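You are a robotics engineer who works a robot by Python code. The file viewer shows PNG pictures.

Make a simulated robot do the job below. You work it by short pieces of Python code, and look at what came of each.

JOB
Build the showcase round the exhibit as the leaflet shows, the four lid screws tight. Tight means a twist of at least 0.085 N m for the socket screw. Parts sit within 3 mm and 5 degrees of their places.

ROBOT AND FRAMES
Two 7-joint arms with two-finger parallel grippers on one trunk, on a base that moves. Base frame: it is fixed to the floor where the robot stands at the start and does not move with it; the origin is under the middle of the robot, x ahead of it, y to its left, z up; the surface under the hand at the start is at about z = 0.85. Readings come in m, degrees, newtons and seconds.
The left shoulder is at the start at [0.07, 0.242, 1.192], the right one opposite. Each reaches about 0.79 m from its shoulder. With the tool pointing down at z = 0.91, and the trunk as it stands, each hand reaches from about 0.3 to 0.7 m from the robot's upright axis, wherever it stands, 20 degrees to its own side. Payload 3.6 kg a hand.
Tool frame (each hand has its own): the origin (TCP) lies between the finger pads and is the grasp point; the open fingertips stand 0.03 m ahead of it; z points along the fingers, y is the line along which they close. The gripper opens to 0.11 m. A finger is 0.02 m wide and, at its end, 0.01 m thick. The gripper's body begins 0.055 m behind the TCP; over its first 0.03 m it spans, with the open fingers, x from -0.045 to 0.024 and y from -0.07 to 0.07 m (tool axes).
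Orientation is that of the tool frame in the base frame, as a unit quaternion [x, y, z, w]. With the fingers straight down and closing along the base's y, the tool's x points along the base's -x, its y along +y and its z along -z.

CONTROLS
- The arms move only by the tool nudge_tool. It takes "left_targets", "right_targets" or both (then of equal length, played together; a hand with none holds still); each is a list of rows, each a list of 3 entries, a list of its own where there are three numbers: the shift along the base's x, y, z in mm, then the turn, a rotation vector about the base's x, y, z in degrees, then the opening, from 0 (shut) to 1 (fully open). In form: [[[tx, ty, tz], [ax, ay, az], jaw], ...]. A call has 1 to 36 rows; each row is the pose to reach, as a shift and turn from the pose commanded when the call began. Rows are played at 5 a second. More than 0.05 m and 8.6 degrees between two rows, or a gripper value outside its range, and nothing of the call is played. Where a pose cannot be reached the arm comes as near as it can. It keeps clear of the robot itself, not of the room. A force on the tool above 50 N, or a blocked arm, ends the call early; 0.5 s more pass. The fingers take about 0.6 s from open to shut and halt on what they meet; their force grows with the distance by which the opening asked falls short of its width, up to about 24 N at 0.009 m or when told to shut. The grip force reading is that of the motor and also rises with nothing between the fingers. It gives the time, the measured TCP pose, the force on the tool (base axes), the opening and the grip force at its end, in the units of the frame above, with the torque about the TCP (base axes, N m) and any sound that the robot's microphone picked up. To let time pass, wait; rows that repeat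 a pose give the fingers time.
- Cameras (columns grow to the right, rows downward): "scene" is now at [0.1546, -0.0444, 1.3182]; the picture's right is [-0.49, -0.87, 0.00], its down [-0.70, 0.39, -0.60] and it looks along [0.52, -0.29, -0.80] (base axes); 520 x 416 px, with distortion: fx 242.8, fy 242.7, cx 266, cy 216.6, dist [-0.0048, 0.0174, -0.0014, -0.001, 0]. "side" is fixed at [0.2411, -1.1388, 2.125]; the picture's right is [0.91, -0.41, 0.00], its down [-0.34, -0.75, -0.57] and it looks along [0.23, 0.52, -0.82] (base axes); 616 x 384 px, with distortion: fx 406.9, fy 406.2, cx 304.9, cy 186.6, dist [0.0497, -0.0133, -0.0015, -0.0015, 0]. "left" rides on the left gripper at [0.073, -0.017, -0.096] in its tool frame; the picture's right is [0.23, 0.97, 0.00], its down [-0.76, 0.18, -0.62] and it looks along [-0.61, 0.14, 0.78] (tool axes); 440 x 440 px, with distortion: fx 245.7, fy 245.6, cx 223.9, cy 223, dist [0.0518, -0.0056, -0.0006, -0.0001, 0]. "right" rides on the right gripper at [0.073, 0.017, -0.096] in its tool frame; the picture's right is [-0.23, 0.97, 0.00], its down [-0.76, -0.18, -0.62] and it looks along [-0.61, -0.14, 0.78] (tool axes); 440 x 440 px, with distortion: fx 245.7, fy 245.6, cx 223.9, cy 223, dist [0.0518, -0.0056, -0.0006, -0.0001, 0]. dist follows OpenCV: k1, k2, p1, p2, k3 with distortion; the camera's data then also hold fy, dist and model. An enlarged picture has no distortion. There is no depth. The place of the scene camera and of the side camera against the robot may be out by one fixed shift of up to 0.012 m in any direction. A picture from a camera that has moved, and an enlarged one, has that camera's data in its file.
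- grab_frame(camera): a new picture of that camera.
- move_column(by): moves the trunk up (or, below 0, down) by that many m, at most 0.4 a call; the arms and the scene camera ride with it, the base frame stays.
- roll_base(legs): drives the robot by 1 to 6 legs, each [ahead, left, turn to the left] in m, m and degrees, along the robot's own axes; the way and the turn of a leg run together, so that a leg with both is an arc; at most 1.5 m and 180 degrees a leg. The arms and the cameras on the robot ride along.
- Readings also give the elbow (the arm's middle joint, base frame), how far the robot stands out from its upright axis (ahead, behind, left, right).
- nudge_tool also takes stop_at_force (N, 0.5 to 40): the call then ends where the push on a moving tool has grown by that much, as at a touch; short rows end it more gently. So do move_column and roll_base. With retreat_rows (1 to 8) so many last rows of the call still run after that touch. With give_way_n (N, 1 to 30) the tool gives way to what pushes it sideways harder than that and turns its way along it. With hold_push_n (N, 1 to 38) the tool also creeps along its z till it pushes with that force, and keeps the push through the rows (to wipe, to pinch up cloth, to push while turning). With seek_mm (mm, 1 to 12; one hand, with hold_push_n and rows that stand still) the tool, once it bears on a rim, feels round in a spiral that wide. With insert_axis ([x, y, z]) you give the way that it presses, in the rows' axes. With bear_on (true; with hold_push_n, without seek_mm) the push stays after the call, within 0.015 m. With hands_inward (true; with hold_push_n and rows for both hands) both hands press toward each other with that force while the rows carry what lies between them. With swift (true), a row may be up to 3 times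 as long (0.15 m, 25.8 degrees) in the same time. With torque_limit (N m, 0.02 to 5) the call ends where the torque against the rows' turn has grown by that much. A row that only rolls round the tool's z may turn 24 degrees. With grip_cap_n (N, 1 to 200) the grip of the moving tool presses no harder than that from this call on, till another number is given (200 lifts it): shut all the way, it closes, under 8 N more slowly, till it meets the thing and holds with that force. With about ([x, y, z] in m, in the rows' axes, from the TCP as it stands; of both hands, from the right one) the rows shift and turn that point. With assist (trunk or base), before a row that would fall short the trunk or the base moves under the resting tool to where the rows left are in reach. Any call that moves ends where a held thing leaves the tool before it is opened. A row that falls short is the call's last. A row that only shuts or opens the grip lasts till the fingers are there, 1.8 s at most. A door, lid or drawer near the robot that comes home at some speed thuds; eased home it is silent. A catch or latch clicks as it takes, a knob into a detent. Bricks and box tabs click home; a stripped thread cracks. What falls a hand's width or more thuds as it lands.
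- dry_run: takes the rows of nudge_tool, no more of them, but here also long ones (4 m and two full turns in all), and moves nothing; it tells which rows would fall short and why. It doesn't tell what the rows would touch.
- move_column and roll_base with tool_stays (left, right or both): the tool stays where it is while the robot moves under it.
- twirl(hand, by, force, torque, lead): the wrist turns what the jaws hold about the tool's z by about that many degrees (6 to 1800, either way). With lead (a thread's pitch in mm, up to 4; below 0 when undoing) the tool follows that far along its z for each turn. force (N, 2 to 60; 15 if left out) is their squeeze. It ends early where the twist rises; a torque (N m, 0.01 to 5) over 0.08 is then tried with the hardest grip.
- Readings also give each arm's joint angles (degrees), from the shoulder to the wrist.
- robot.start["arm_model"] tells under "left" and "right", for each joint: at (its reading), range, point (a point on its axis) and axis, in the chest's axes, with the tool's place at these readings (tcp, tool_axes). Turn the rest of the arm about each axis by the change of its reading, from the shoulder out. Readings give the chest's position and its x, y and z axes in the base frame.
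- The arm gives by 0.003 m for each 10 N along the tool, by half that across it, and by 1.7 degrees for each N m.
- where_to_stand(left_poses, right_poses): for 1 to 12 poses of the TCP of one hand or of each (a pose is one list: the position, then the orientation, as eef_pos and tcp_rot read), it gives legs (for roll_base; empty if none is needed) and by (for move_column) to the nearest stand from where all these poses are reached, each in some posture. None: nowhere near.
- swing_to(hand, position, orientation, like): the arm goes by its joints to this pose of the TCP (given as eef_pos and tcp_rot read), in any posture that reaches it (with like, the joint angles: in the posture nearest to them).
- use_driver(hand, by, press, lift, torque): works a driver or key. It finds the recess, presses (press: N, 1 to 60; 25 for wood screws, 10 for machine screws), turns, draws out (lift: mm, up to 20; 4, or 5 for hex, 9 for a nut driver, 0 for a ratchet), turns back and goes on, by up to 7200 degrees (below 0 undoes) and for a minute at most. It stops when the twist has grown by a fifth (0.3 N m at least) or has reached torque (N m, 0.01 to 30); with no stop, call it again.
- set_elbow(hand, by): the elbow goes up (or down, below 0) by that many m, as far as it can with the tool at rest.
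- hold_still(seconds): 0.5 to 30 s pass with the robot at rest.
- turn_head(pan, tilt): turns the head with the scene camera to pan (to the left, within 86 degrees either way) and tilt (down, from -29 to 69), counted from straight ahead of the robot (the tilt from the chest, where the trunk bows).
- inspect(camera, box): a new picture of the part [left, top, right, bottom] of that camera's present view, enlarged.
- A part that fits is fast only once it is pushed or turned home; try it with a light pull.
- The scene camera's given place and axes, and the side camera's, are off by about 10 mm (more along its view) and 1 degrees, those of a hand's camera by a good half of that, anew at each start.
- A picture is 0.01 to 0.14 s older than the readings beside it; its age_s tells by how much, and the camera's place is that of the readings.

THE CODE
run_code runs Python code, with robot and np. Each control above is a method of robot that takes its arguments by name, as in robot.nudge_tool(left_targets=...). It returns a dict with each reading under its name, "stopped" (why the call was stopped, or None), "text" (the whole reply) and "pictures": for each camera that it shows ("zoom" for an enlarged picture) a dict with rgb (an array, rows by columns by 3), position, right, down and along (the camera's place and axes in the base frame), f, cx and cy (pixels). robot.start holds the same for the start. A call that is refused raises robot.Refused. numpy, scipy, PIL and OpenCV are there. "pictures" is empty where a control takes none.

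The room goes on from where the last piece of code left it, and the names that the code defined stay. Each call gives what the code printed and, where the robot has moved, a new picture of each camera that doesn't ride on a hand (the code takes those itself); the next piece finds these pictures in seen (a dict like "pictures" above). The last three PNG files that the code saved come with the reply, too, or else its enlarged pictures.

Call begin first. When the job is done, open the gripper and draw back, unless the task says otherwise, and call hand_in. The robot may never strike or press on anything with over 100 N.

Request:
begin()

```text
The code runs in /workdir/runs/start0.
clock: 0.0
left_eef_pos: [0.4115, -0.0116, 1.1807]
left_tcp_rot: [0.0, 1.0, 0.0, -0.002]
left_wrist_force: [-0.1, -0.3, 0.2]
left_torque: [0.03, -0.03, -0.01]
left_opening: 0.11
left_grasp_force: 0.0
left_joint angles: [133.3, 9.8, -99.1, 91.6, 158.1, -105.7, 111.5]
left_elbow: [0.3284, 0.2658, 1.3685]
right_eef_pos: [0.2996, -0.341, 1.1797]
right_tcp_rot: [0.0, 1.0, 0.0, 0.0]
right_wrist_force: [0.2, 0.3, 0.4]
right_torque: [0.01, -0.02, -0.02]
right_opening: 0.11
right_grasp_force: 0.2
right_joint angles: [23.7, 135.1, 1.6, 130.2, 163.9, -92.2, 56.3]
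right_elbow: [0.0374, -0.4636, 1.4118]
trunk travel left (down, up): [-0.308, 0.455]
robot x, y, heading: [-0.0059, -0.0, 0.0]
stands out: [0.468, 0.27, 0.325, 0.539]
chest position: [0.0504, -0.0015, 1.1938]
chest axes: [[0.99, 0.0, -0.1411], [0.0, 1.0, 0.0002], [0.1411, -0.0002, 0.99]]
head pan, tilt: [-29.3, 53.1]
at 0 s; pictures: scene, side
```

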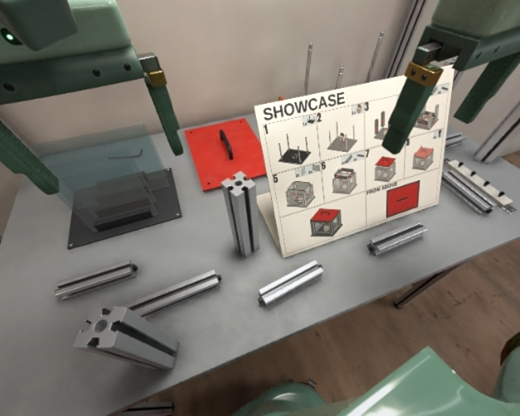

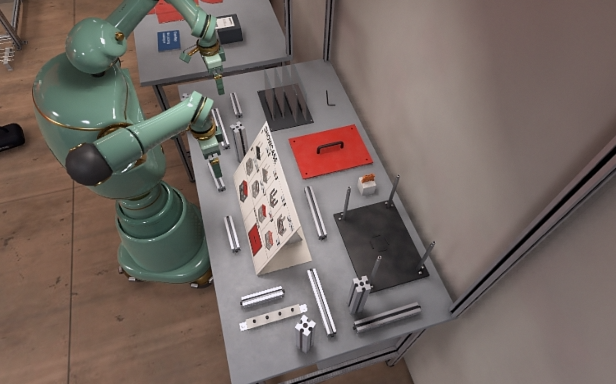

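```python
from PIL import Image
import cv2
print(robot.start.keys())
def save(p,name,scale=1):
    im=Image.fromarray(np.asarray(p['rgb']).astype(np.uint8))
    if scale!=1: im=im.resize((int(im.width*scale),int(im.height*scale)),Image.LANCZOS)
    im.save(name)
r=robot.inspect(camera='scene',box=[250,70,460,260]); print(r['text']); save(r['pictures']['zoom'],'a.png')
print(r['pictures']['zoom']['rgb'].shape)
r=robot.inspect(camera='scene',box=[255,95,365,185]); save(r['pictures']['zoom'],'b.png')
r=robot.inspect(camera='scene',box=[265,150,375,240]); save(r['pictures']['zoom'],'c.png')
```

```text
dict_keys(['stopped', 'text', 'clock', 'left_eef_pos', 'left_tcp_rot', 'left_wrist_force', 'left_torque', 'left_opening', 'left_grasp_force', 'left_joint angles', 'left_elbow', 'right_eef_pos', 'right_tcp_rot', 'right_wrist_force', 'right_torque', 'right_opening', 'right_grasp_force', 'right_joint angles', 'right_elbow', 'trunk travel left (down, up)', 'robot x, y, heading', 'stands out', 'chest position', 'chest axes', 'head pan, tilt', 'pictures', 'arm_model'])
2.20 times; it has an f, cx and cy of its own
(417, 520, 3)
at 0 s; pictures: a.png, b.png, c.png
```

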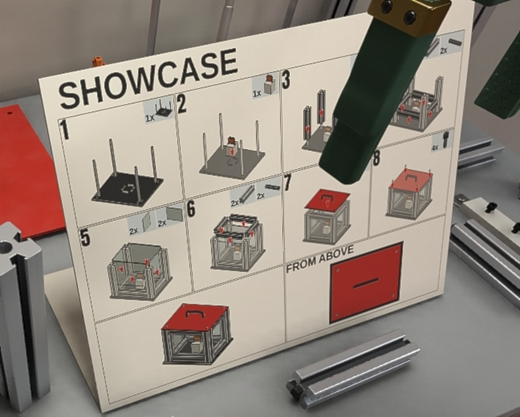

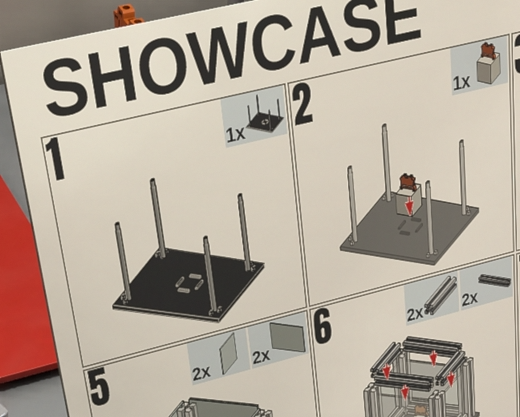

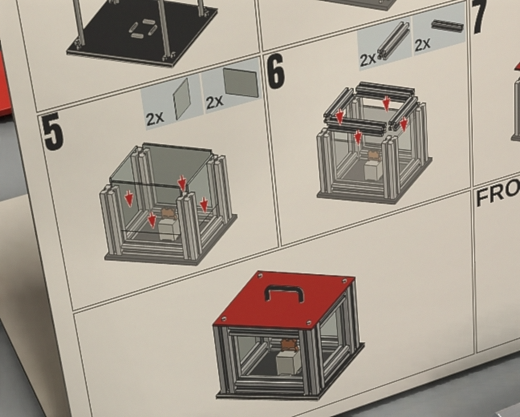

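```python
def zoom(cam,box,name,scale=1):
    r=robot.inspect(camera=cam,box=[int(b) for b in box]); p=r['pictures']['zoom']; save(p,name,scale); return p
zoom('side',[210,230,450,380],'a.png',1.6)
zoom('side',[280,150,460,300],'b.png',1.6)
zoom('side',[170,50,390,200],'c.png',1.6)
print(robot.start['arm_model'])
```

```text
{'left': {'at': [133.33, 9.79, -99.08, 91.59, 158.08, -105.66, 111.54], 'range': [[-66.0, 170.0], [-23.0, 147.0], [-147.0, 147.0], [2.0, 144.0], [-164.0, 164.0], [-164.0, 164.0], [-172.0, 172.0]], 'point': [[0.0195, 0.1739, 0.0002], [0.0195, 0.2419, 0.0002], [0.0865, 0.2578, 0.0635], [0.2497, 0.2666, 0.2113], [0.2902, 0.1807, 0.2293], [0.3314, -0.0107, 0.2257], [0.3391, -0.0108, 0.1713]], 'axis': [[0.0, -1.0, 0.0002], [-0.6865, 0.0001, 0.7271], [-0.7165, -0.1701, -0.6765], [0.6584, 0.1555, -0.7364], [-0.2104, 0.9774, 0.0182], [-0.8678, 0.3178, 0.3821], [-0.1404, 0.0002, 0.9901]], 'slides': [False, False, False, False, False, False, False], 'tcp': [0.3581, -0.0108, 0.0376], 'tool_axes': [[-0.9901, -0.0003, -0.1403], [-0.0003, 1.0, -0.0003], [0.1404, -0.0002, -0.9901]]}, 'right': {'at': [23.66, 135.13, 1.62, 130.2, 163.86, -92.17, 56.33], 'range': [[-66.0, 170.0], [-23.0, 147.0], [-147.0, 147.0], [2.0, 144.0], [-164.0, 164.0], [-164.0, 164.0], [-172.0, 172.0]], 'point': [[0.0195, -0.1735, 0.0002], [0.0195, -0.2415, 0.0002], [-0.0072, -0.3075, 0.061], [-0.0429, -0.461, 0.215], [0.0486, -0.433, 0.2283], [0.2203, -0.3408, 0.209], [0.2282, -0.3408, 0.1546]], 'axis': [[0.0, -1.0, 0.0002], [-0.9158, 0.0, -0.4017], [-0.2847, -0.7054, 0.6491], [-0.3091, 0.7086, 0.6343], [0.8768, 0.4707, -0.0984], [0.7843, -0.4805, -0.3923], [0.1422, -0.0006, -0.9898]], 'slides': [False, False, False, False, False, False, False], 'tcp': [0.2474, -0.3409, 0.021], 'tool_axes': [[-0.9898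, 0.0001, -0.1422], [0.0002, 1.0, -0.0006], [0.1422, -0.0006, -0.9898]]}}
at 0 s; pictures: a.png, b.png, c.png
```

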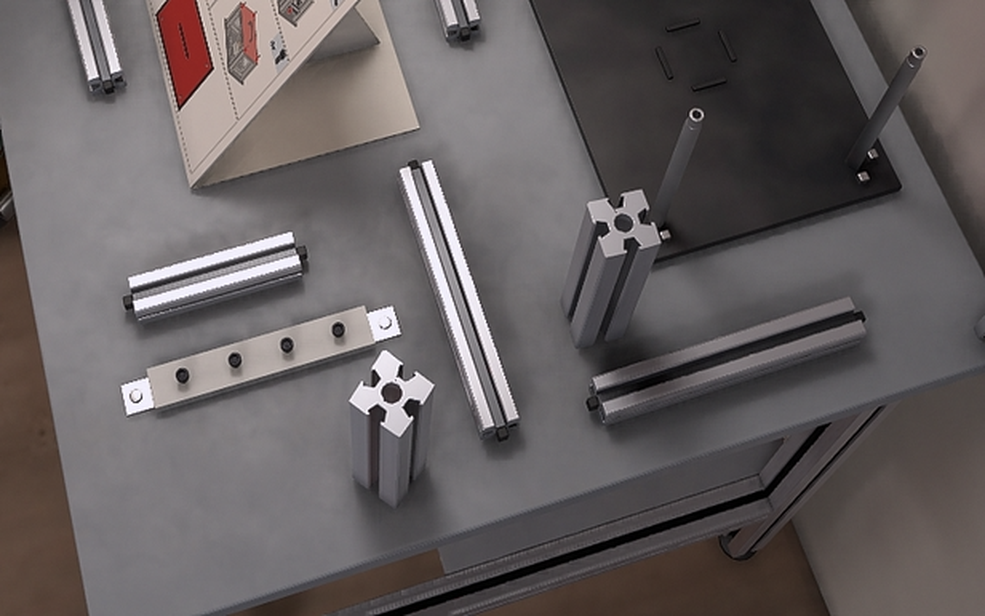

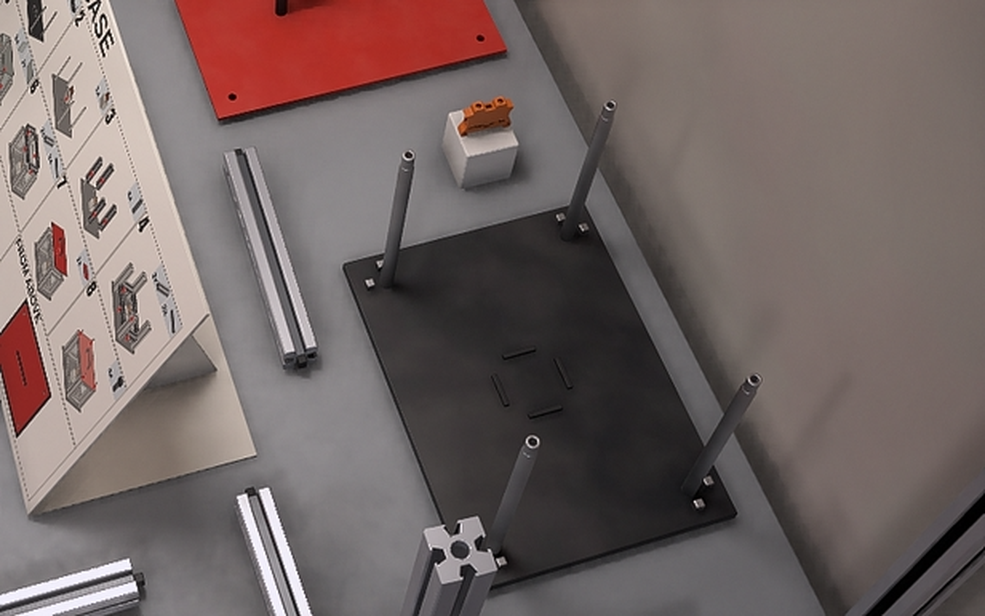

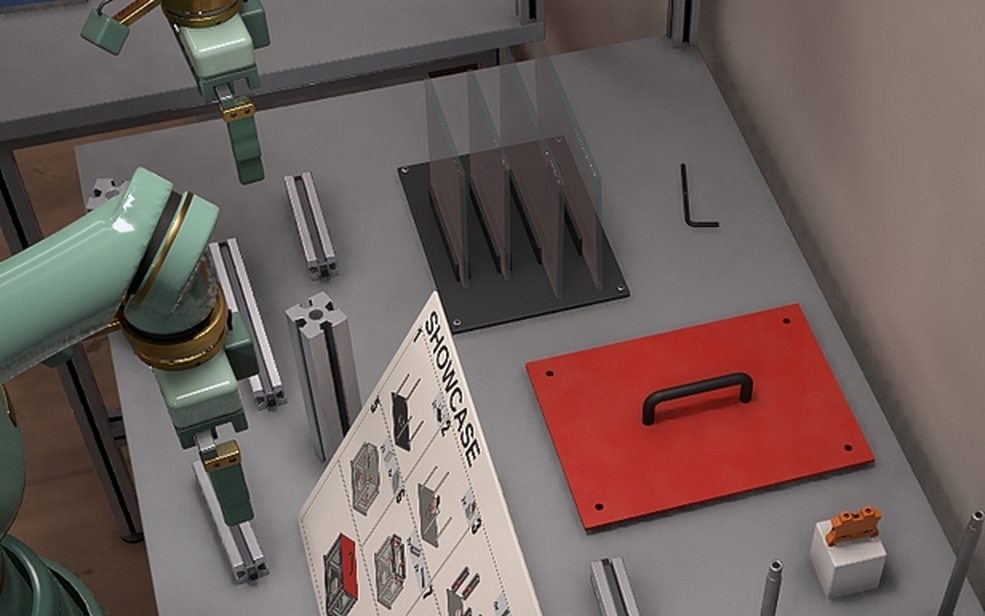

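```python
from scipy.spatial.transform import Rotation as Rot, Slerp
import time
np.set_printoptions(precision=4,suppress=True,linewidth=150)
S=dict(robot.start)
def upd(r):
    for k,v in r.items():
        if k not in('pictures',): S[k]=v
    return r
def pose(h): return np.array(S[h+'_eef_pos'],float), Rot.from_quat(S[h+'_tcp_rot'])
r=upd(robot.nudge_tool(right_targets=[[[0,-40,20],[0,0,0],1],[[0,-80,40],[0,0,0],1],[[0,-120,40],[0,0,0],1],[[0,-160,40],[0,0,0],1]]))
print(r['text']); print(r['pictures'].keys())
p=zoom('scene',[345,70,460,190],'a.png',1.8)
print({k:v for k,v in p.items() if k!='rgb'})
p=zoom('scene',[345,130,460,240],'b.png',1.8)
p=robot.grab_frame(camera='right')['pictures']['right']; save(p,'c.png',2)
print({k:v for k,v in p.items() if k!='rgb'})
```

```text
clock: 0.7
left_eef_pos: [0.4113, -0.0105, 1.1807]
left_tcp_rot: [0.0, 1.0, 0.0, -0.002]
left_wrist_force: [-0.2, -0.3, 0.4]
left_torque: [-0.01, -0.01, 0.0]
left_opening: 0.11
left_grasp_force: 0.0
left_joint angles: [133.5, 9.8, -99.1, 91.5, 158.3, -105.8, 111.5]
left_elbow: [0.3284, 0.2658, 1.3685]
right_eef_pos: [0.3022, -0.3618, 1.1919]
right_tcp_rot: [0.0, 1.0, -0.002, 0.005]
right_wrist_force: [-0.6, 0.6, 0.7]
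right_torque: [0.0, -0.04, 0.02]
right_opening: 0.11
right_grasp_force: 0.2
right_joint angles: [26.5, 129.5, 1.5, 127.1, 164.2, -101.3, 60.2]
right_elbow: [0.0355, -0.4811, 1.3896]
right hand out of reach, approached as far as the arm can: row 1 (row 1: joint 5 at its end (1 is at the shoulder); short by 0.02 m and 1.0 degrees)
right joints allow a turn about the tool's z of: [110.0, -240.0]
trunk travel left (down, up): [-0.308, 0.455]
robot x, y, heading: [-0.0059, -0.0, 0.0]
stands out: [0.468, 0.27, 0.326, 0.56]
chest position: [0.0506, 0.001, 1.1943]
chest axes: [[0.9899, 0.0, -0.1416], [0.0, 1.0, -0.0005], [0.1416, 0.0005, 0.9899]]
head pan, tilt: [-29.3, 53.1]
dict_keys([])
{'position': array([ 0.1547, -0.0437,  1.3175]), 'right': array([-0.4898, -0.8718,  0.0006]), 'down': array([-0.6974,  0.3914, -0.6003]), 'along': array([ 0.5232, -0.2944, -0.7998]), 'f': 845.5, 'cx': -214.6, 'cy': 508.9, 'age_s': 0.031}
{'position': array([ 0.2275, -0.3441,  1.2867]), 'right': array([ 0.2274,  0.9738, -0.0025]), 'down': array([ 0.7566, -0.1751,  0.6299]), 'along': array([ 0.6131, -0.1452, -0.7766]), 'f': 245.7, 'cx': 223.9, 'cy': 223.0, 'fy': 245.6, 'dist': array([ 0.0518, -0.0056, -0.0006, -0.0001,  0.    ]), 'model': 'radial', 'age_s': 0.02}
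at 1 s; pictures: scene, side, a.png, b.png, c.png
```

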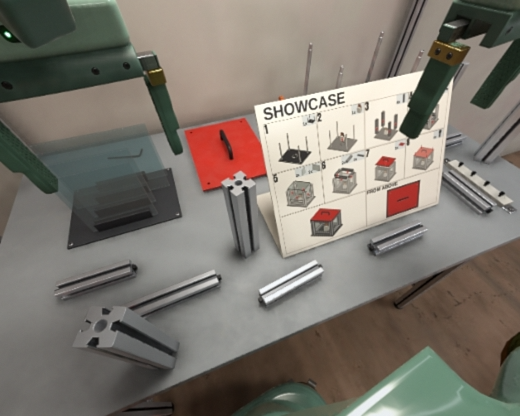

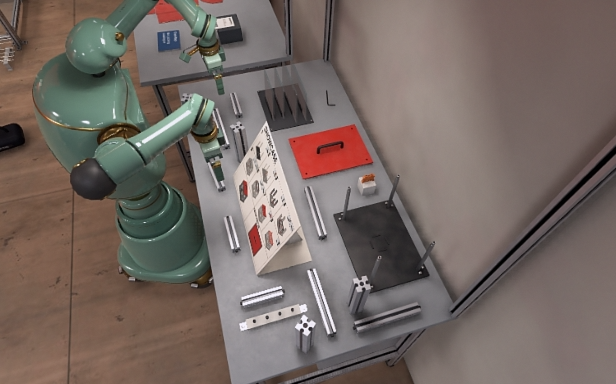

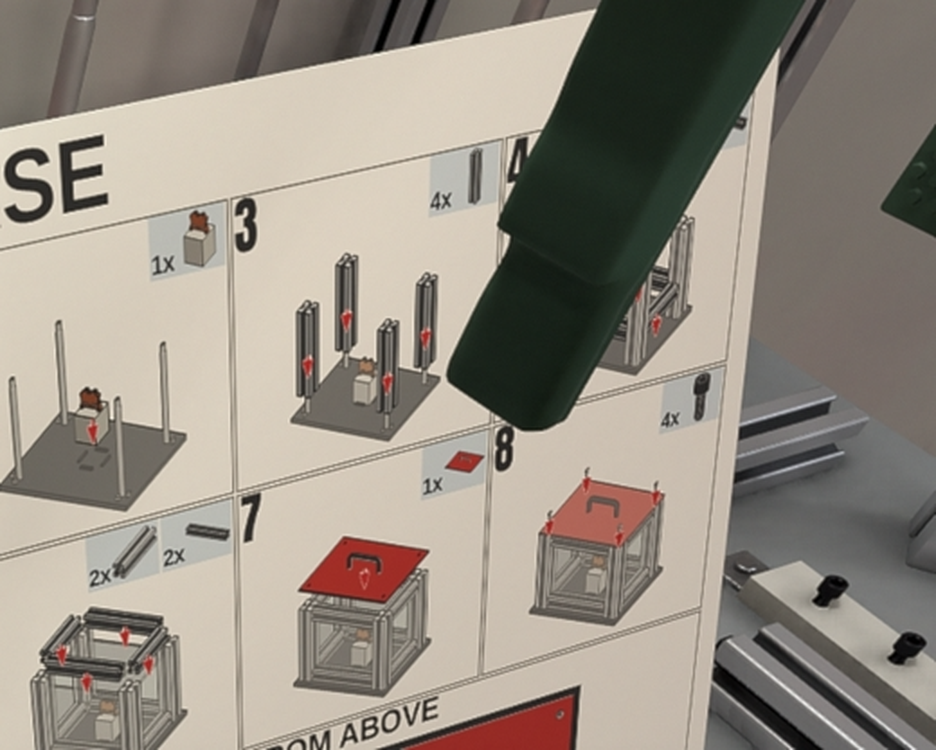

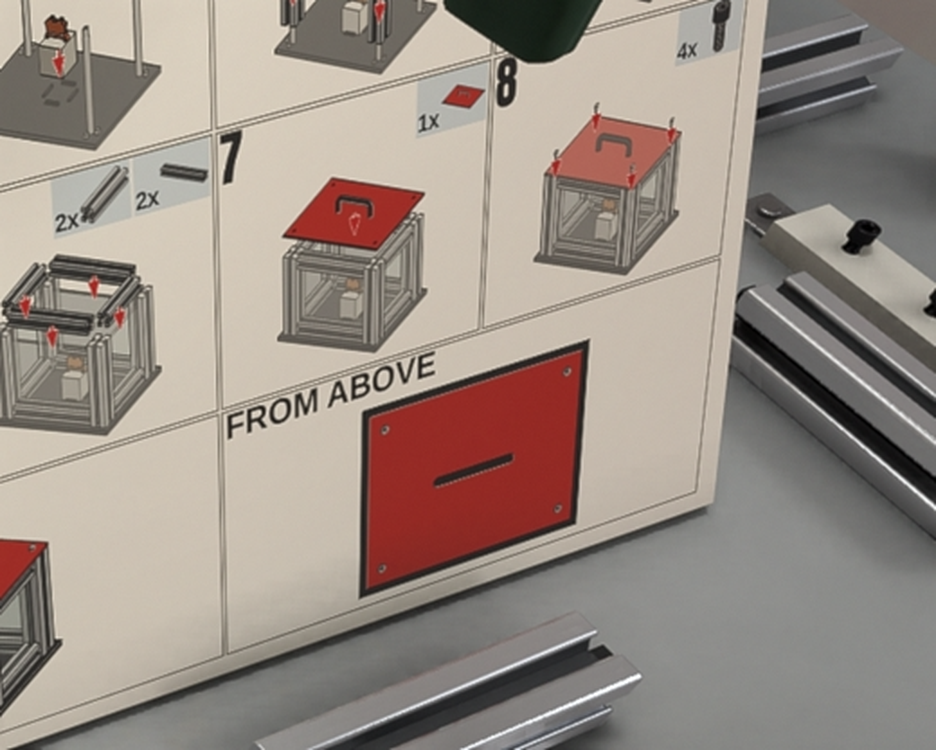

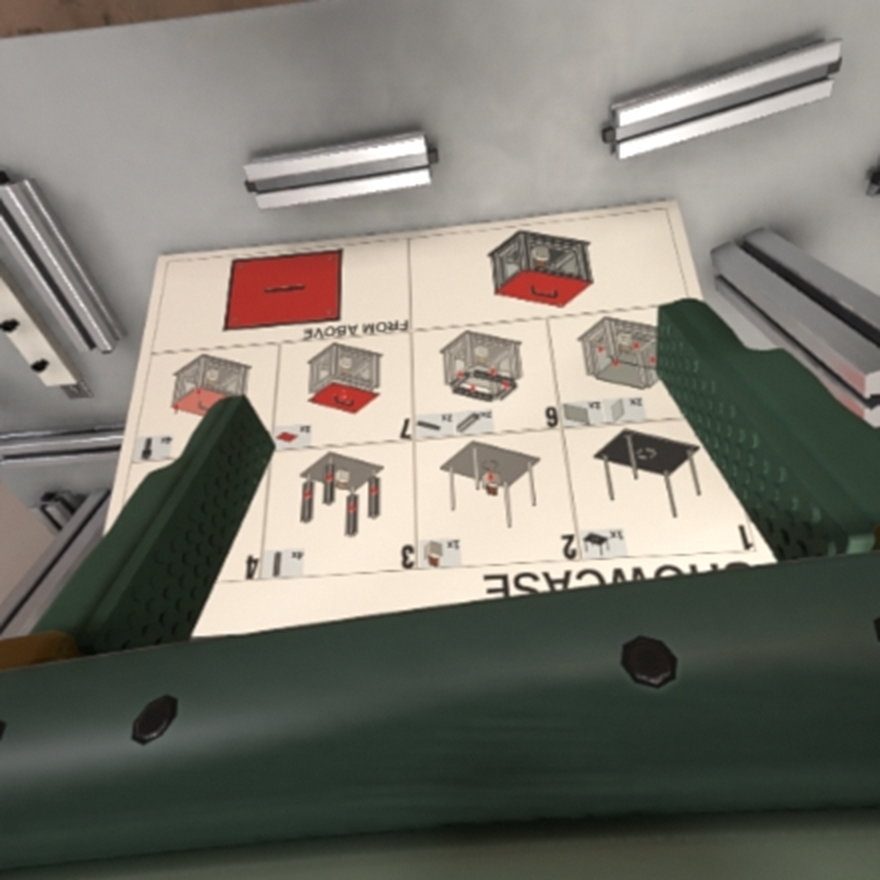

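```python
r=upd(robot.nudge_tool(right_targets=[[[0,0,0],[0,0,0],0.0]]))
p=zoom('scene',[400,80,455,140],'a.png',1.8)
p=zoom('scene',[355,92,410,147],'b.png',1.8)
p=zoom('scene',[310,115,365,160],'c.png',1.8)
```

```text
at 2 s; pictures: scene, side, a.png, b.png, c.png
```

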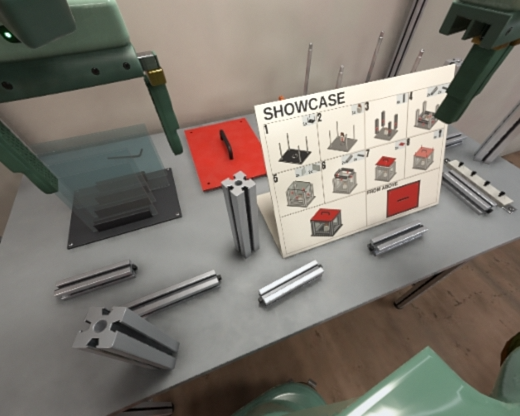

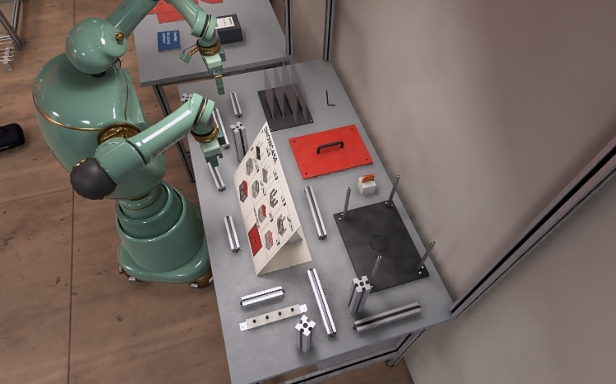

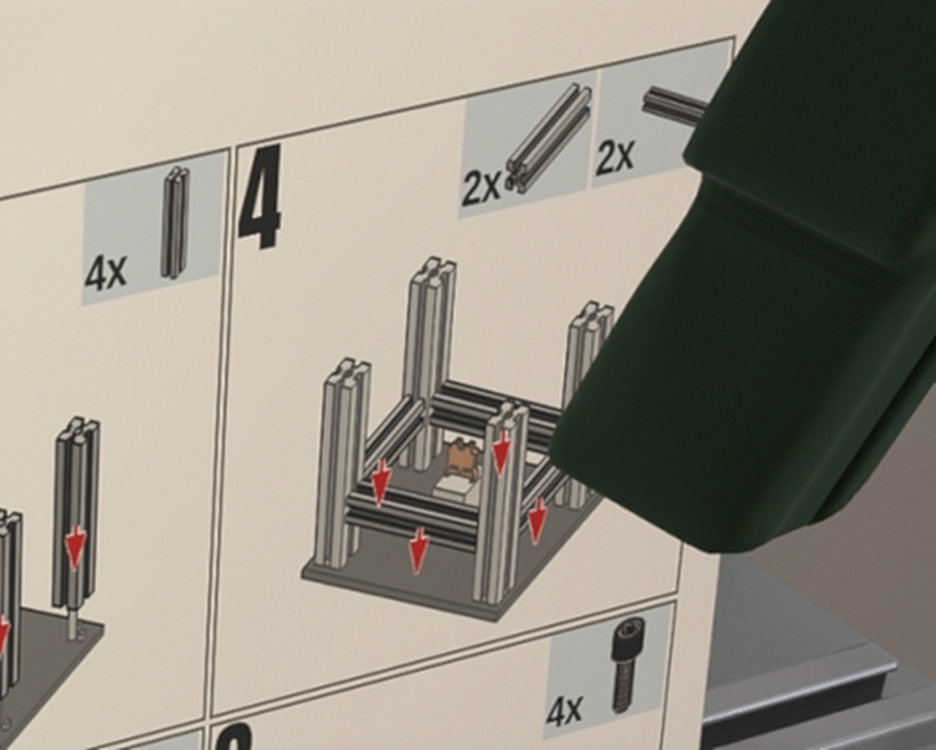

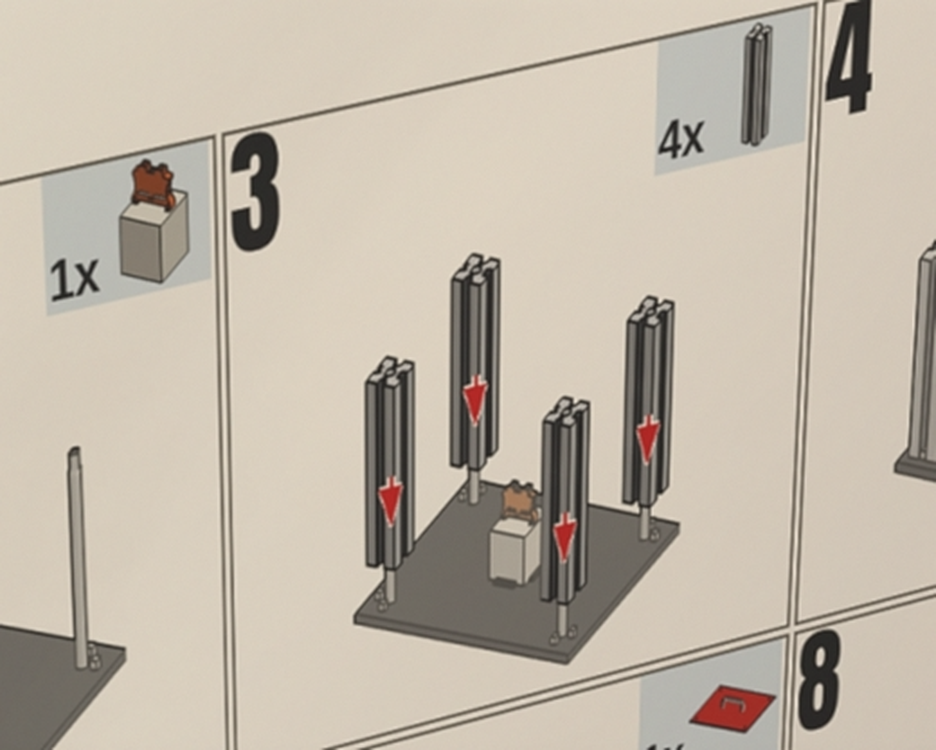

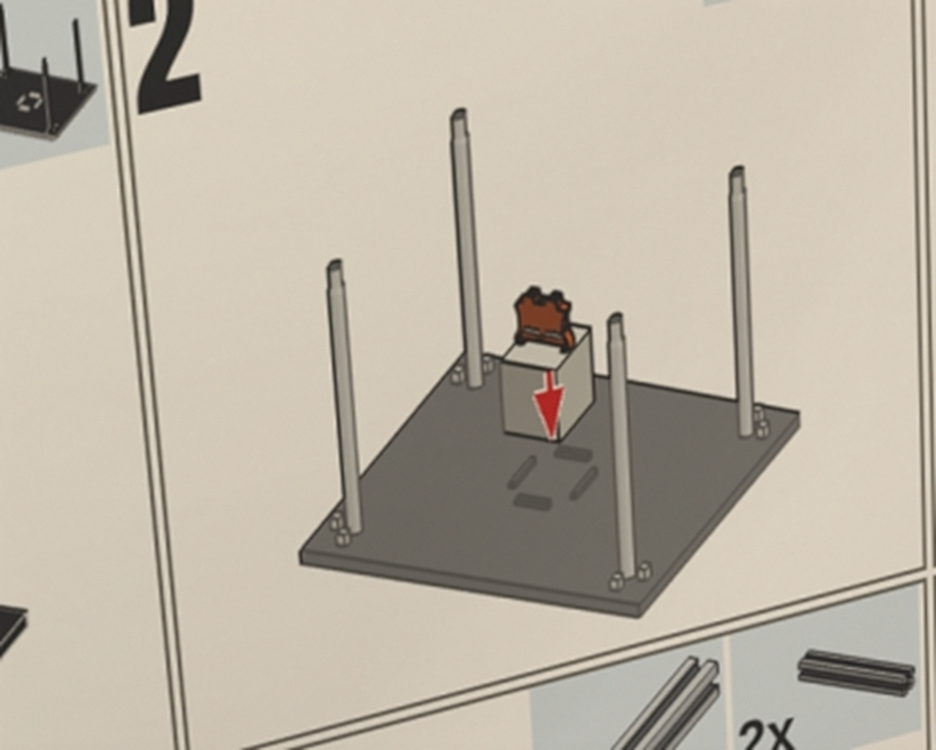

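```python
p=zoom('scene',[272,162,328,212],'a.png',1.8)
p=zoom('scene',[320,150,372,196],'b.png',1.8)
p=zoom('scene',[300,200,352,244],'c.png',1.8)
```

```text
at 2 s; pictures: a.png, b.png, c.png
```

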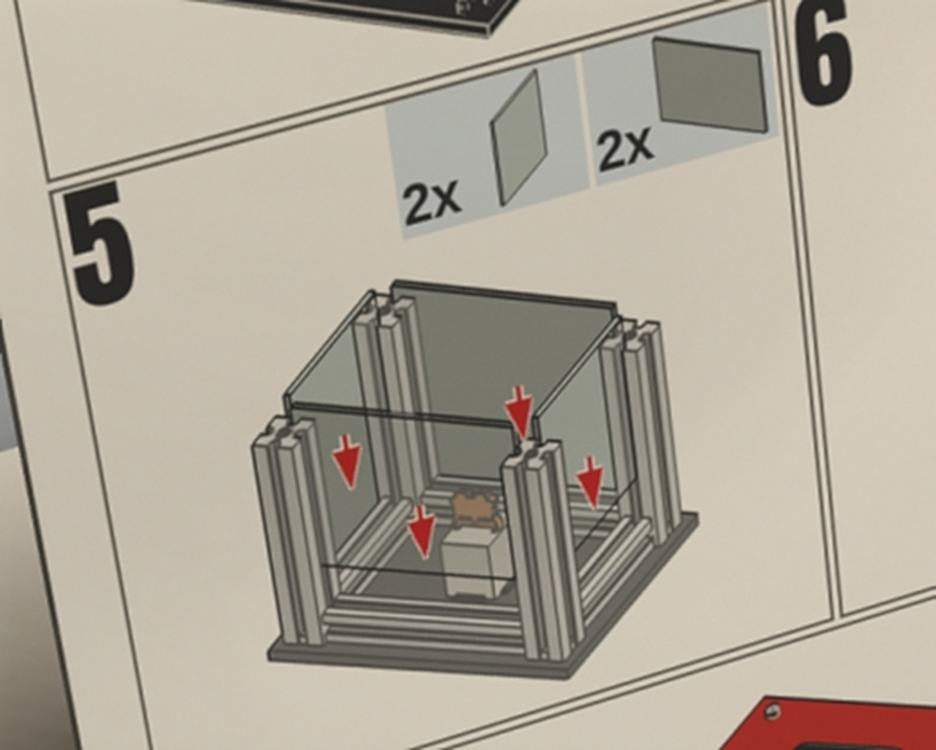

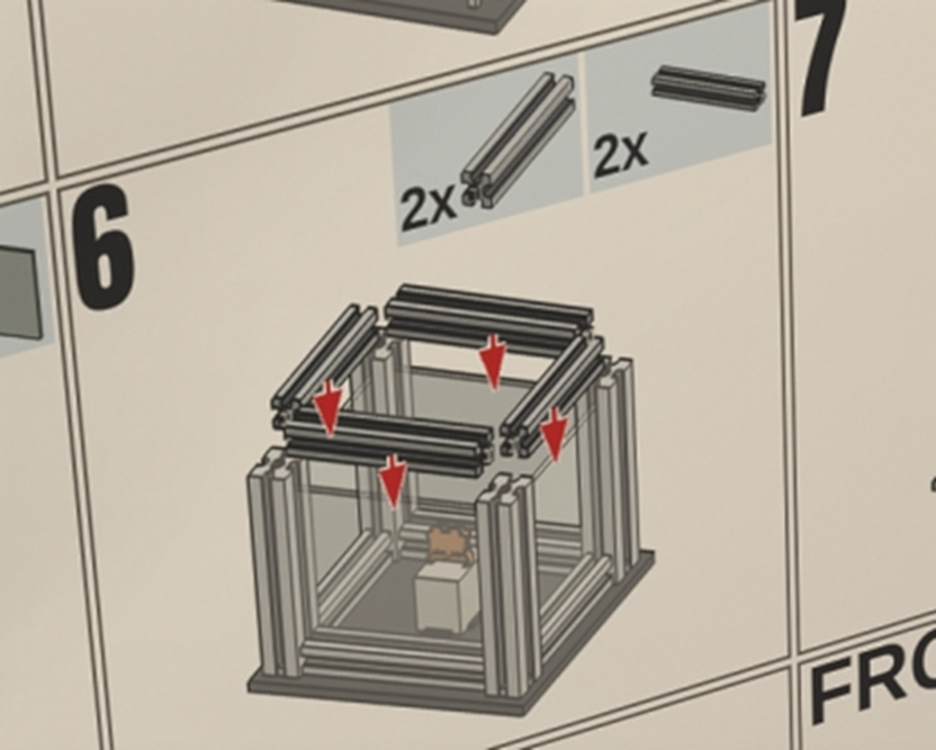

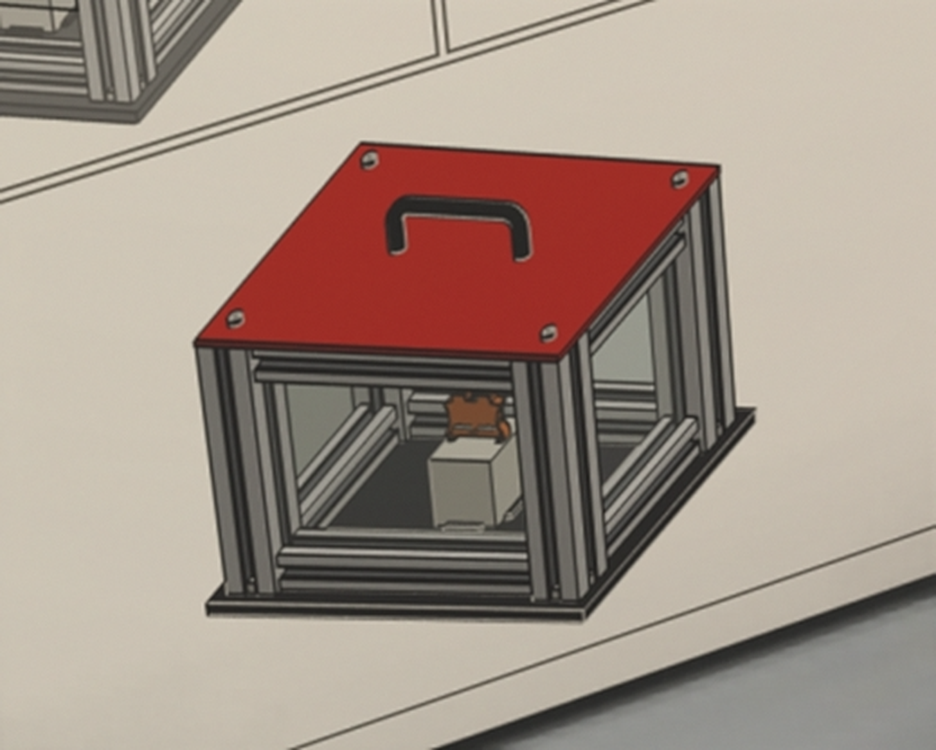

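```python
def Kof(p):
    return np.array([[p['f'],0,p['cx']],[0,p.get('fy',p['f']),p['cy']],[0,0,1.]]), np.array(p.get('dist',np.zeros(5)),float)
def Rof(p): return np.array([p['right'],p['down'],p['along']],float).T
def ray(p,uv):
    K,d=Kof(p)
    n=cv2.undistortPoints(np.array(uv,float).reshape(-1,1,2),K,d).reshape(-1,2)
    v=np.c_[n,np.ones(len(n))]@Rof(p).T
    return np.array(p['position'],float), v/np.linalg.norm(v,axis=1,keepdims=True)
def onz(p,uv,z):
    o,v=ray(p,uv); t=(z-o[2])/v[:,2]; X=o+v*t[:,None]
    return X[0] if np.ndim(uv)==1 else X
def proj(p,X):
    K,d=Kof(p); Xc=(np.atleast_2d(X)-p['position'])@Rof(p)
    uv,_=cv2.projectPoints(Xc.reshape(-1,1,3),np.zeros(3),np.zeros(3),K,d)
    uv=uv.reshape(-1,2); return uv[0] if np.ndim(X)==1 else uv
def ortho(p,x0,x1,y0,y1,z,res=0.001,grid=0.05):
    # top view: up = +x, left = +y
    xs=np.arange(x1,x0,-res); ys=np.arange(y1,y0,-res)
    XX,YY=np.meshgrid(xs,ys,indexing='ij')
    P=np.c_[XX.ravel(),YY.ravel(),np.full(XX.size,z)]
    K,d=Kof(p); Xc=(P-p['position'])@Rof(p)
    x=Xc[:,0]/Xc[:,2]; y=Xc[:,1]/Xc[:,2]; r2=x*x+y*y
    k=1+d[0]*r2+d[1]*r2*r2+d[4]*r2**3
    u=K[0,0]*(x*k+2*d[2]*x*y+d[3]*(r2+2*x*x))+K[0,2]; v=K[1,1]*(y*k+d[2]*(r2+2*y*y)+2*d[3]*x*y)+K[1,2]
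    bad=(Xc[:,2]<=0)|(r2>3); u[bad]=-10; v[bad]=-10
    im=cv2.remap(np.asarray(p['rgb']).astype(np.uint8),u.reshape(XX.shape).astype(np.float32),v.reshape(XX.shape).astype(np.float32),cv2.INTER_CUBIC)
    im=np.ascontiguousarray(im)
    if grid:
        for gx in np.arange(np.ceil(x0/grid),np.floor(x1/grid)+1)*grid:
            r_=int(round((x1-gx)/res)); cv2.line(im,(0,r_),(12,r_),(255,255,0),1); cv2.putText(im,'%.3f'%gx,(14,r_+4),0,0.4,(255,255,0),1)
            for gy in np.arange(np.ceil(y0/grid),np.floor(y1/grid)+1)*grid:
                c_=int(round((y1-gy)/res)); cv2.circle(im,(c_,r_),1,(0,255,255),-1)
        for gy in np.arange(np.ceil(y0/grid),np.floor(y1/grid)+1)*grid:
            c_=int(round((y1-gy)/res)); cv2.line(im,(c_,0),(c_,12),(255,255,0),1); cv2.putText(im,'%.3f'%gy,(c_-20,24),0,0.4,(255,255,0),1)
    return im
def sv(im,name): Image.fromarray(im).save(name)
p=robot.inspect(camera='side',box=[160,40,480,384])['pictures']['zoom']
sv(ortho(p,0.15,1.05,-0.95,0.45,0.85,0.001,0.1),'a.png')
p=robot.grab_frame(camera='scene')['pictures']['scene']
sv(ortho(p,0.15,1.05,-0.95,0.45,0.85,0.001,0.1),'b.png')
```

```text
at 2 s; pictures: a.png, b.png
```

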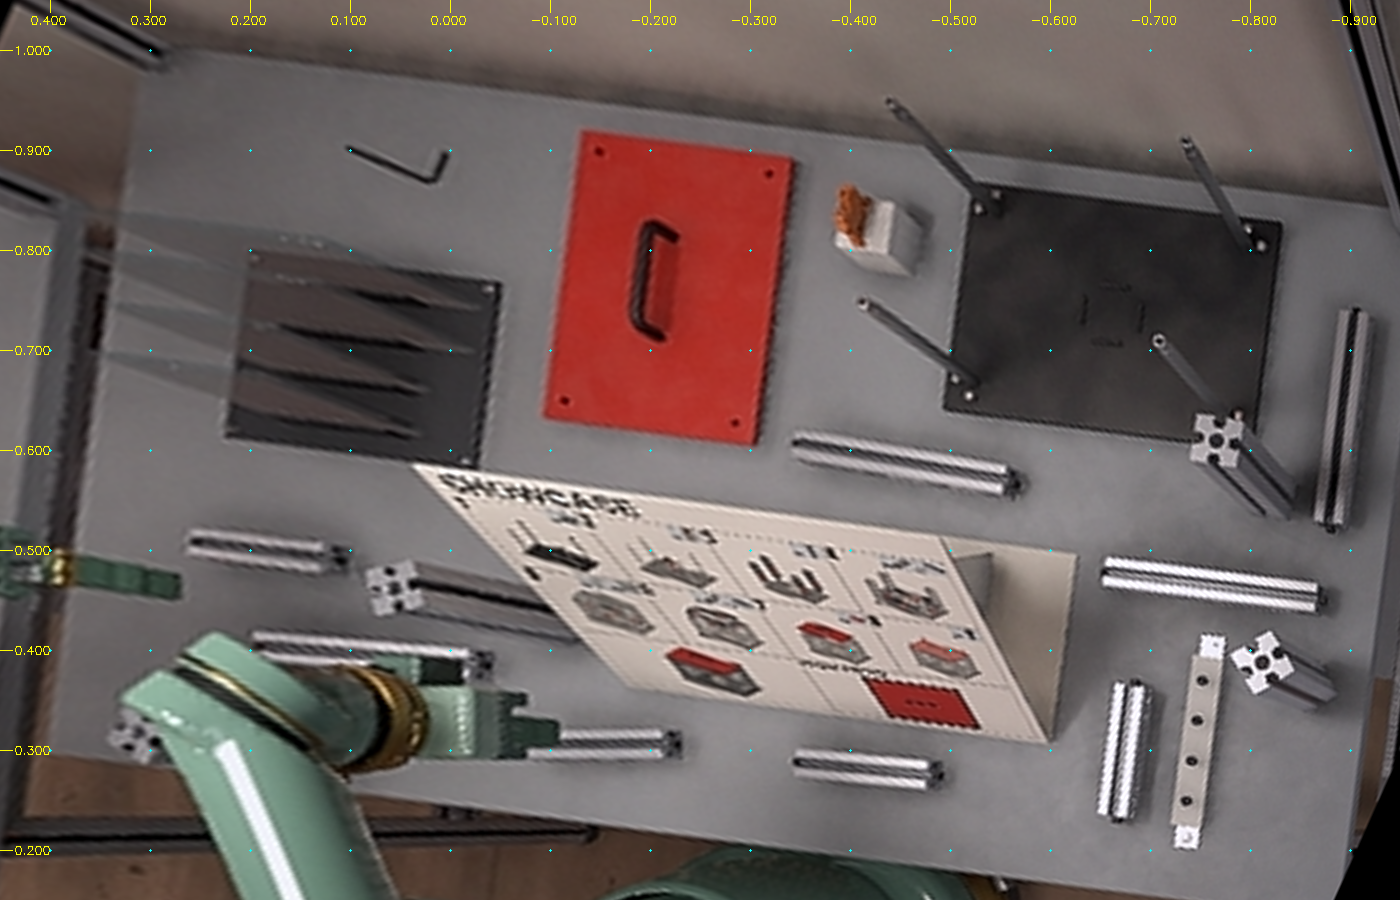

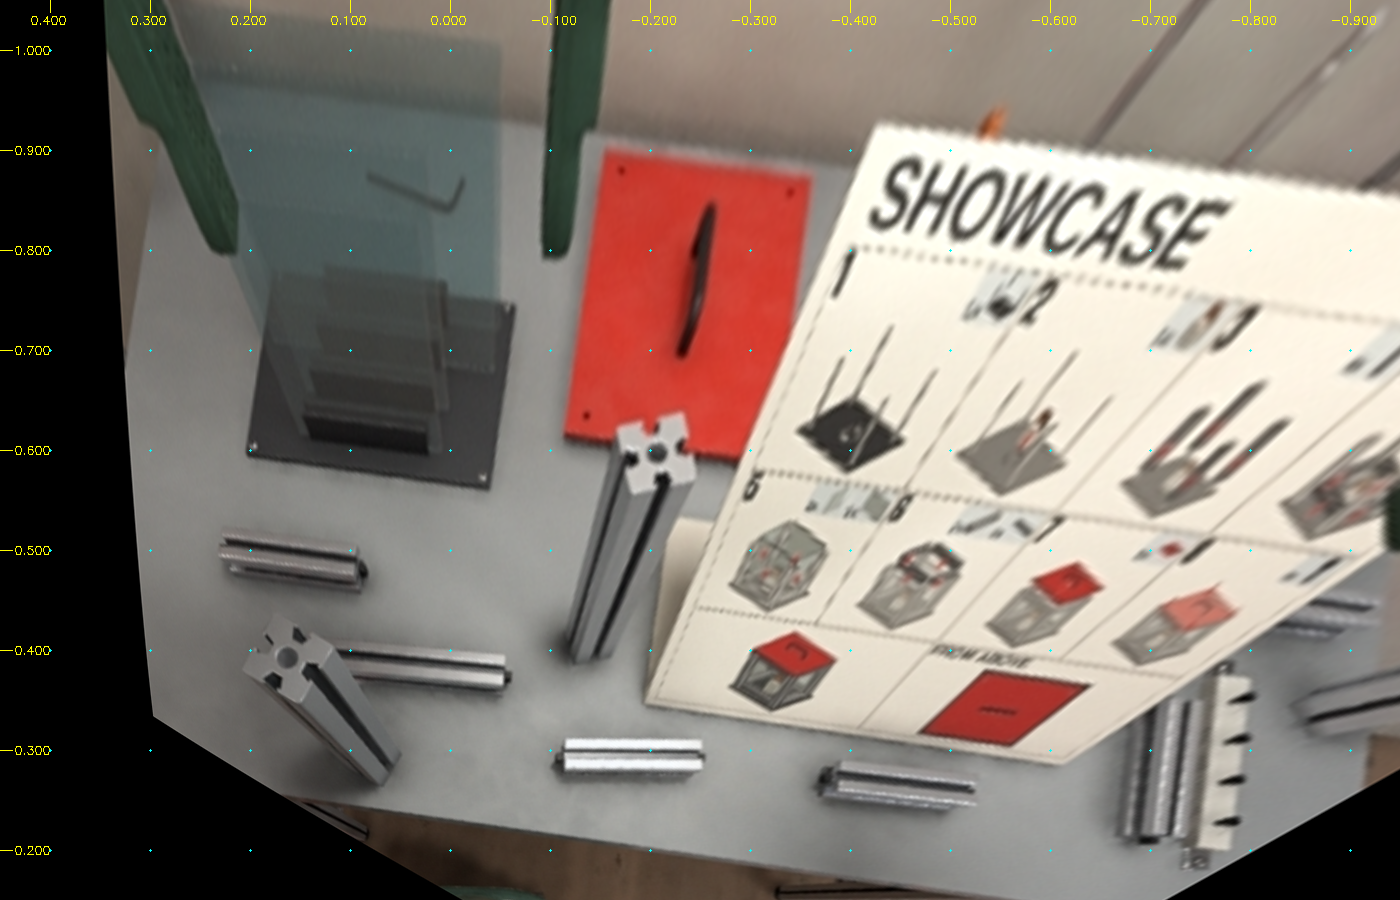

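```python
ims=[]
for pan,tilt in [(-80,45),(-80,10),(-35,15),(45,45)]:
    r=upd(robot.turn_head(pan=pan,tilt=tilt))
    p=robot.grab_frame(camera='scene')['pictures']['scene']; ims.append(p['rgb'])
sv(np.vstack([np.hstack(ims[:2]),np.hstack(ims[2:])]).astype(np.uint8),'a.png')
def Rdown(yaw): return Rot.from_euler('z',yaw,degrees=True)*Rot.from_quat([0,1,0,0])
def P7(p,R): return [float(v) for v in p]+[float(v) for v in R.as_quat()]
for yaw in [-6,84]:
  for hand in ['left','right']:
    ps=[P7([x,y,z],Rdown(yaw)) for (x,y) in [(0.83,-0.55),(0.80,-0.80),(0.665,-0.53),(0.635,-0.78)] for z in (0.89,1.2)]
    try:
        r=robot.where_to_stand(**{hand+'_poses':ps}); print(yaw,hand,r['text'])
    except Exception as e: print(e)
```

```text
-6 left legs: [[0.45, -1.2, 0.0]]
by: 0.1
-6 right legs: [[0.075, -0.525, 0.0], [0.0, 0.0, 60.0]]
by: 0.0
84 left legs: [[0.45, -1.2, 0.0]]
by: 0.1
84 right legs: [[0.075, -0.525, 0.0], [0.0, 0.0, 60.0]]
by: 0.0
at 8 s; pictures: scene, side, a.png
```

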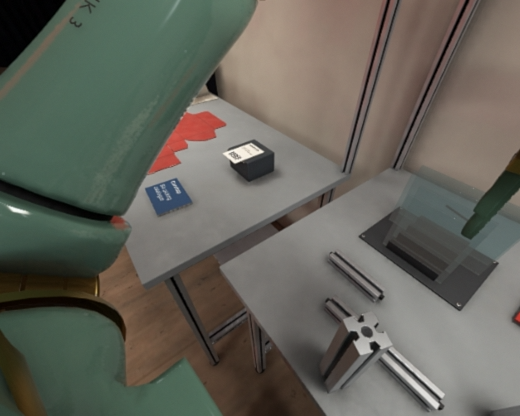

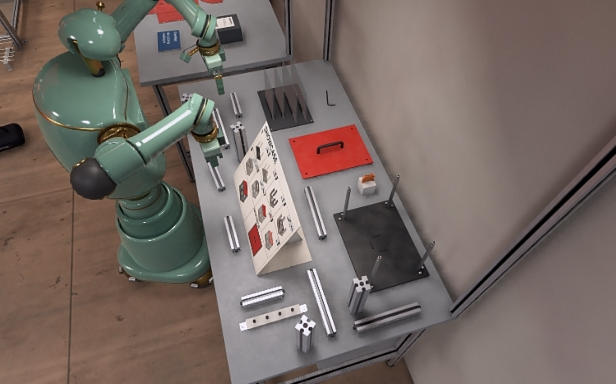

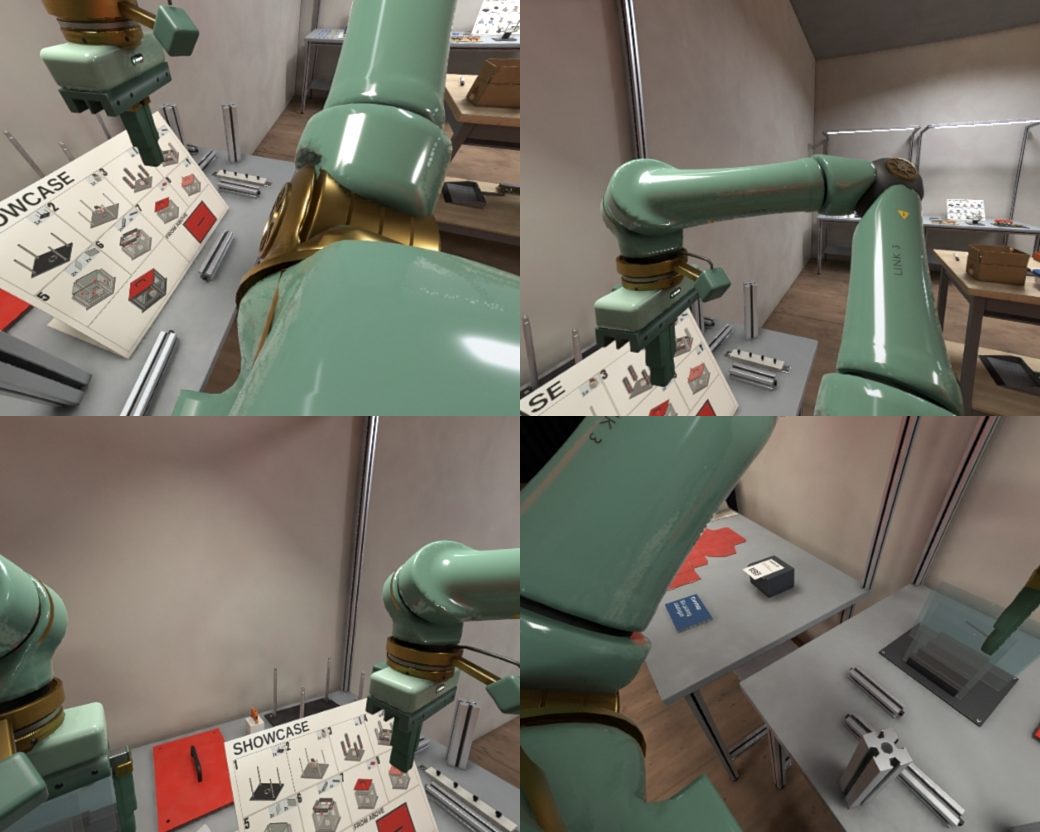

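```python
AM=robot.start['arm_model']
def fk_chest(h,q):
    m=AM[h]; R=np.eye(3); t=np.zeros(3); pts=[]; axs=[]
    for i in range(7):
        a=np.array(m['axis'][i]); a=a/np.linalg.norm(a); c=np.array(m['point'][i])
        pts.append(R@c+t); axs.append(R@a)
        th=np.radians(q[i]-m['at'][i]); Kx=np.array([[0,-a[2],a[1]],[a[2],0,-a[0]],[-a[1],a[0],0]])
        Ri=np.eye(3)+np.sin(th)*Kx+(1-np.cos(th))*Kx@Kx
        t=R@(c-Ri@c)+t; R=R@Ri
    return R@np.array(m['tcp'])+t, R@np.array(m['tool_axes']).T, np.array(pts), np.array(axs)
def chest(): return np.array(S['chest position']), np.array(S['chest axes']).T
def fk(h,q,ch=None):
    c,C=ch or chest(); p,R,pts,axs=fk_chest(h,q)
    return C@p+c, C@R, pts@C.T+c, axs@C.T
for h in ['left','right']:
    p,R,pts,axs=fk(h,S[h+'_joint angles']); print(h,p,S[h+'_eef_pos'],Rot.from_matrix(R).as_quat()); print(pts)
zoom('side',[20,0,260,300],'a.png',1.5)
print(S['text'])
```

```text
left [ 0.4113 -0.0115  1.1818] [0.4122, -0.011, 1.1801] [-0.0001  1.      0.0002 -0.0006]
[[ 0.0708  0.1729  1.1916]
 [ 0.0708  0.2409  1.1916]
 [ 0.146   0.2568  1.245 ]
 [ 0.3281  0.2656  1.3687]
 [ 0.3708  0.1798  1.3809]
 [ 0.4115 -0.0116  1.3718]
 [ 0.4114 -0.0116  1.3168]]
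right [ 0.3007 -0.3639  1.1912] [0.3013, -0.3637, 1.1908] [ 0.0002  1.     -0.0035  0.0056]
[[ 0.0708 -0.1745  1.1915]
 [ 0.0708 -0.2425  1.1915]
 [ 0.0519 -0.3147  1.248 ]
 [ 0.0354 -0.4828  1.3895]
 [ 0.1277 -0.4564  1.4004]
 [ 0.2985 -0.3625  1.3811]
 [ 0.2992 -0.3629  1.3262]]
clock: 8.1
left_eef_pos: [0.4122, -0.011, 1.1801]
left_tcp_rot: [0.0, 1.0, 0.0, -0.002]
left_wrist_force: [0.0, 0.1, -0.3]
left_torque: [-0.04, -0.05, 0.01]
left_opening: 0.11
left_grasp_force: 0.1
left_joint angles: [133.5, 9.8, -99.1, 91.5, 158.3, -105.8, 111.5]
left_elbow: [0.3284, 0.2658, 1.3685]
right_eef_pos: [0.3013, -0.3637, 1.1908]
right_tcp_rot: [0.0, 1.0, -0.005, 0.005]
right_wrist_force: [0.5, -0.1, 0.1]
right_torque: [-0.01, 0.0, -0.02]
right_opening: 0.0
right_grasp_force: 17.6
right_joint angles: [26.6, 129.5, 1.4, 127.2, 164.0, -101.2, 60.2]
right_elbow: [0.0337, -0.4811, 1.3869]
trunk travel left (down, up): [-0.308, 0.455]
robot x, y, heading: [-0.0059, -0.0, 0.0]
stands out: [0.468, 0.27, 0.325, 0.56]
chest position: [0.0515, -0.001, 1.1941]
chest axes: [[0.9899, 0.0, -0.1417], [0.0, 1.0, 0.0002], [0.1417, -0.0002, 0.9899]]
head pan, tilt: [44.9, 45.0]
at 8 s; pictures: a.png
```

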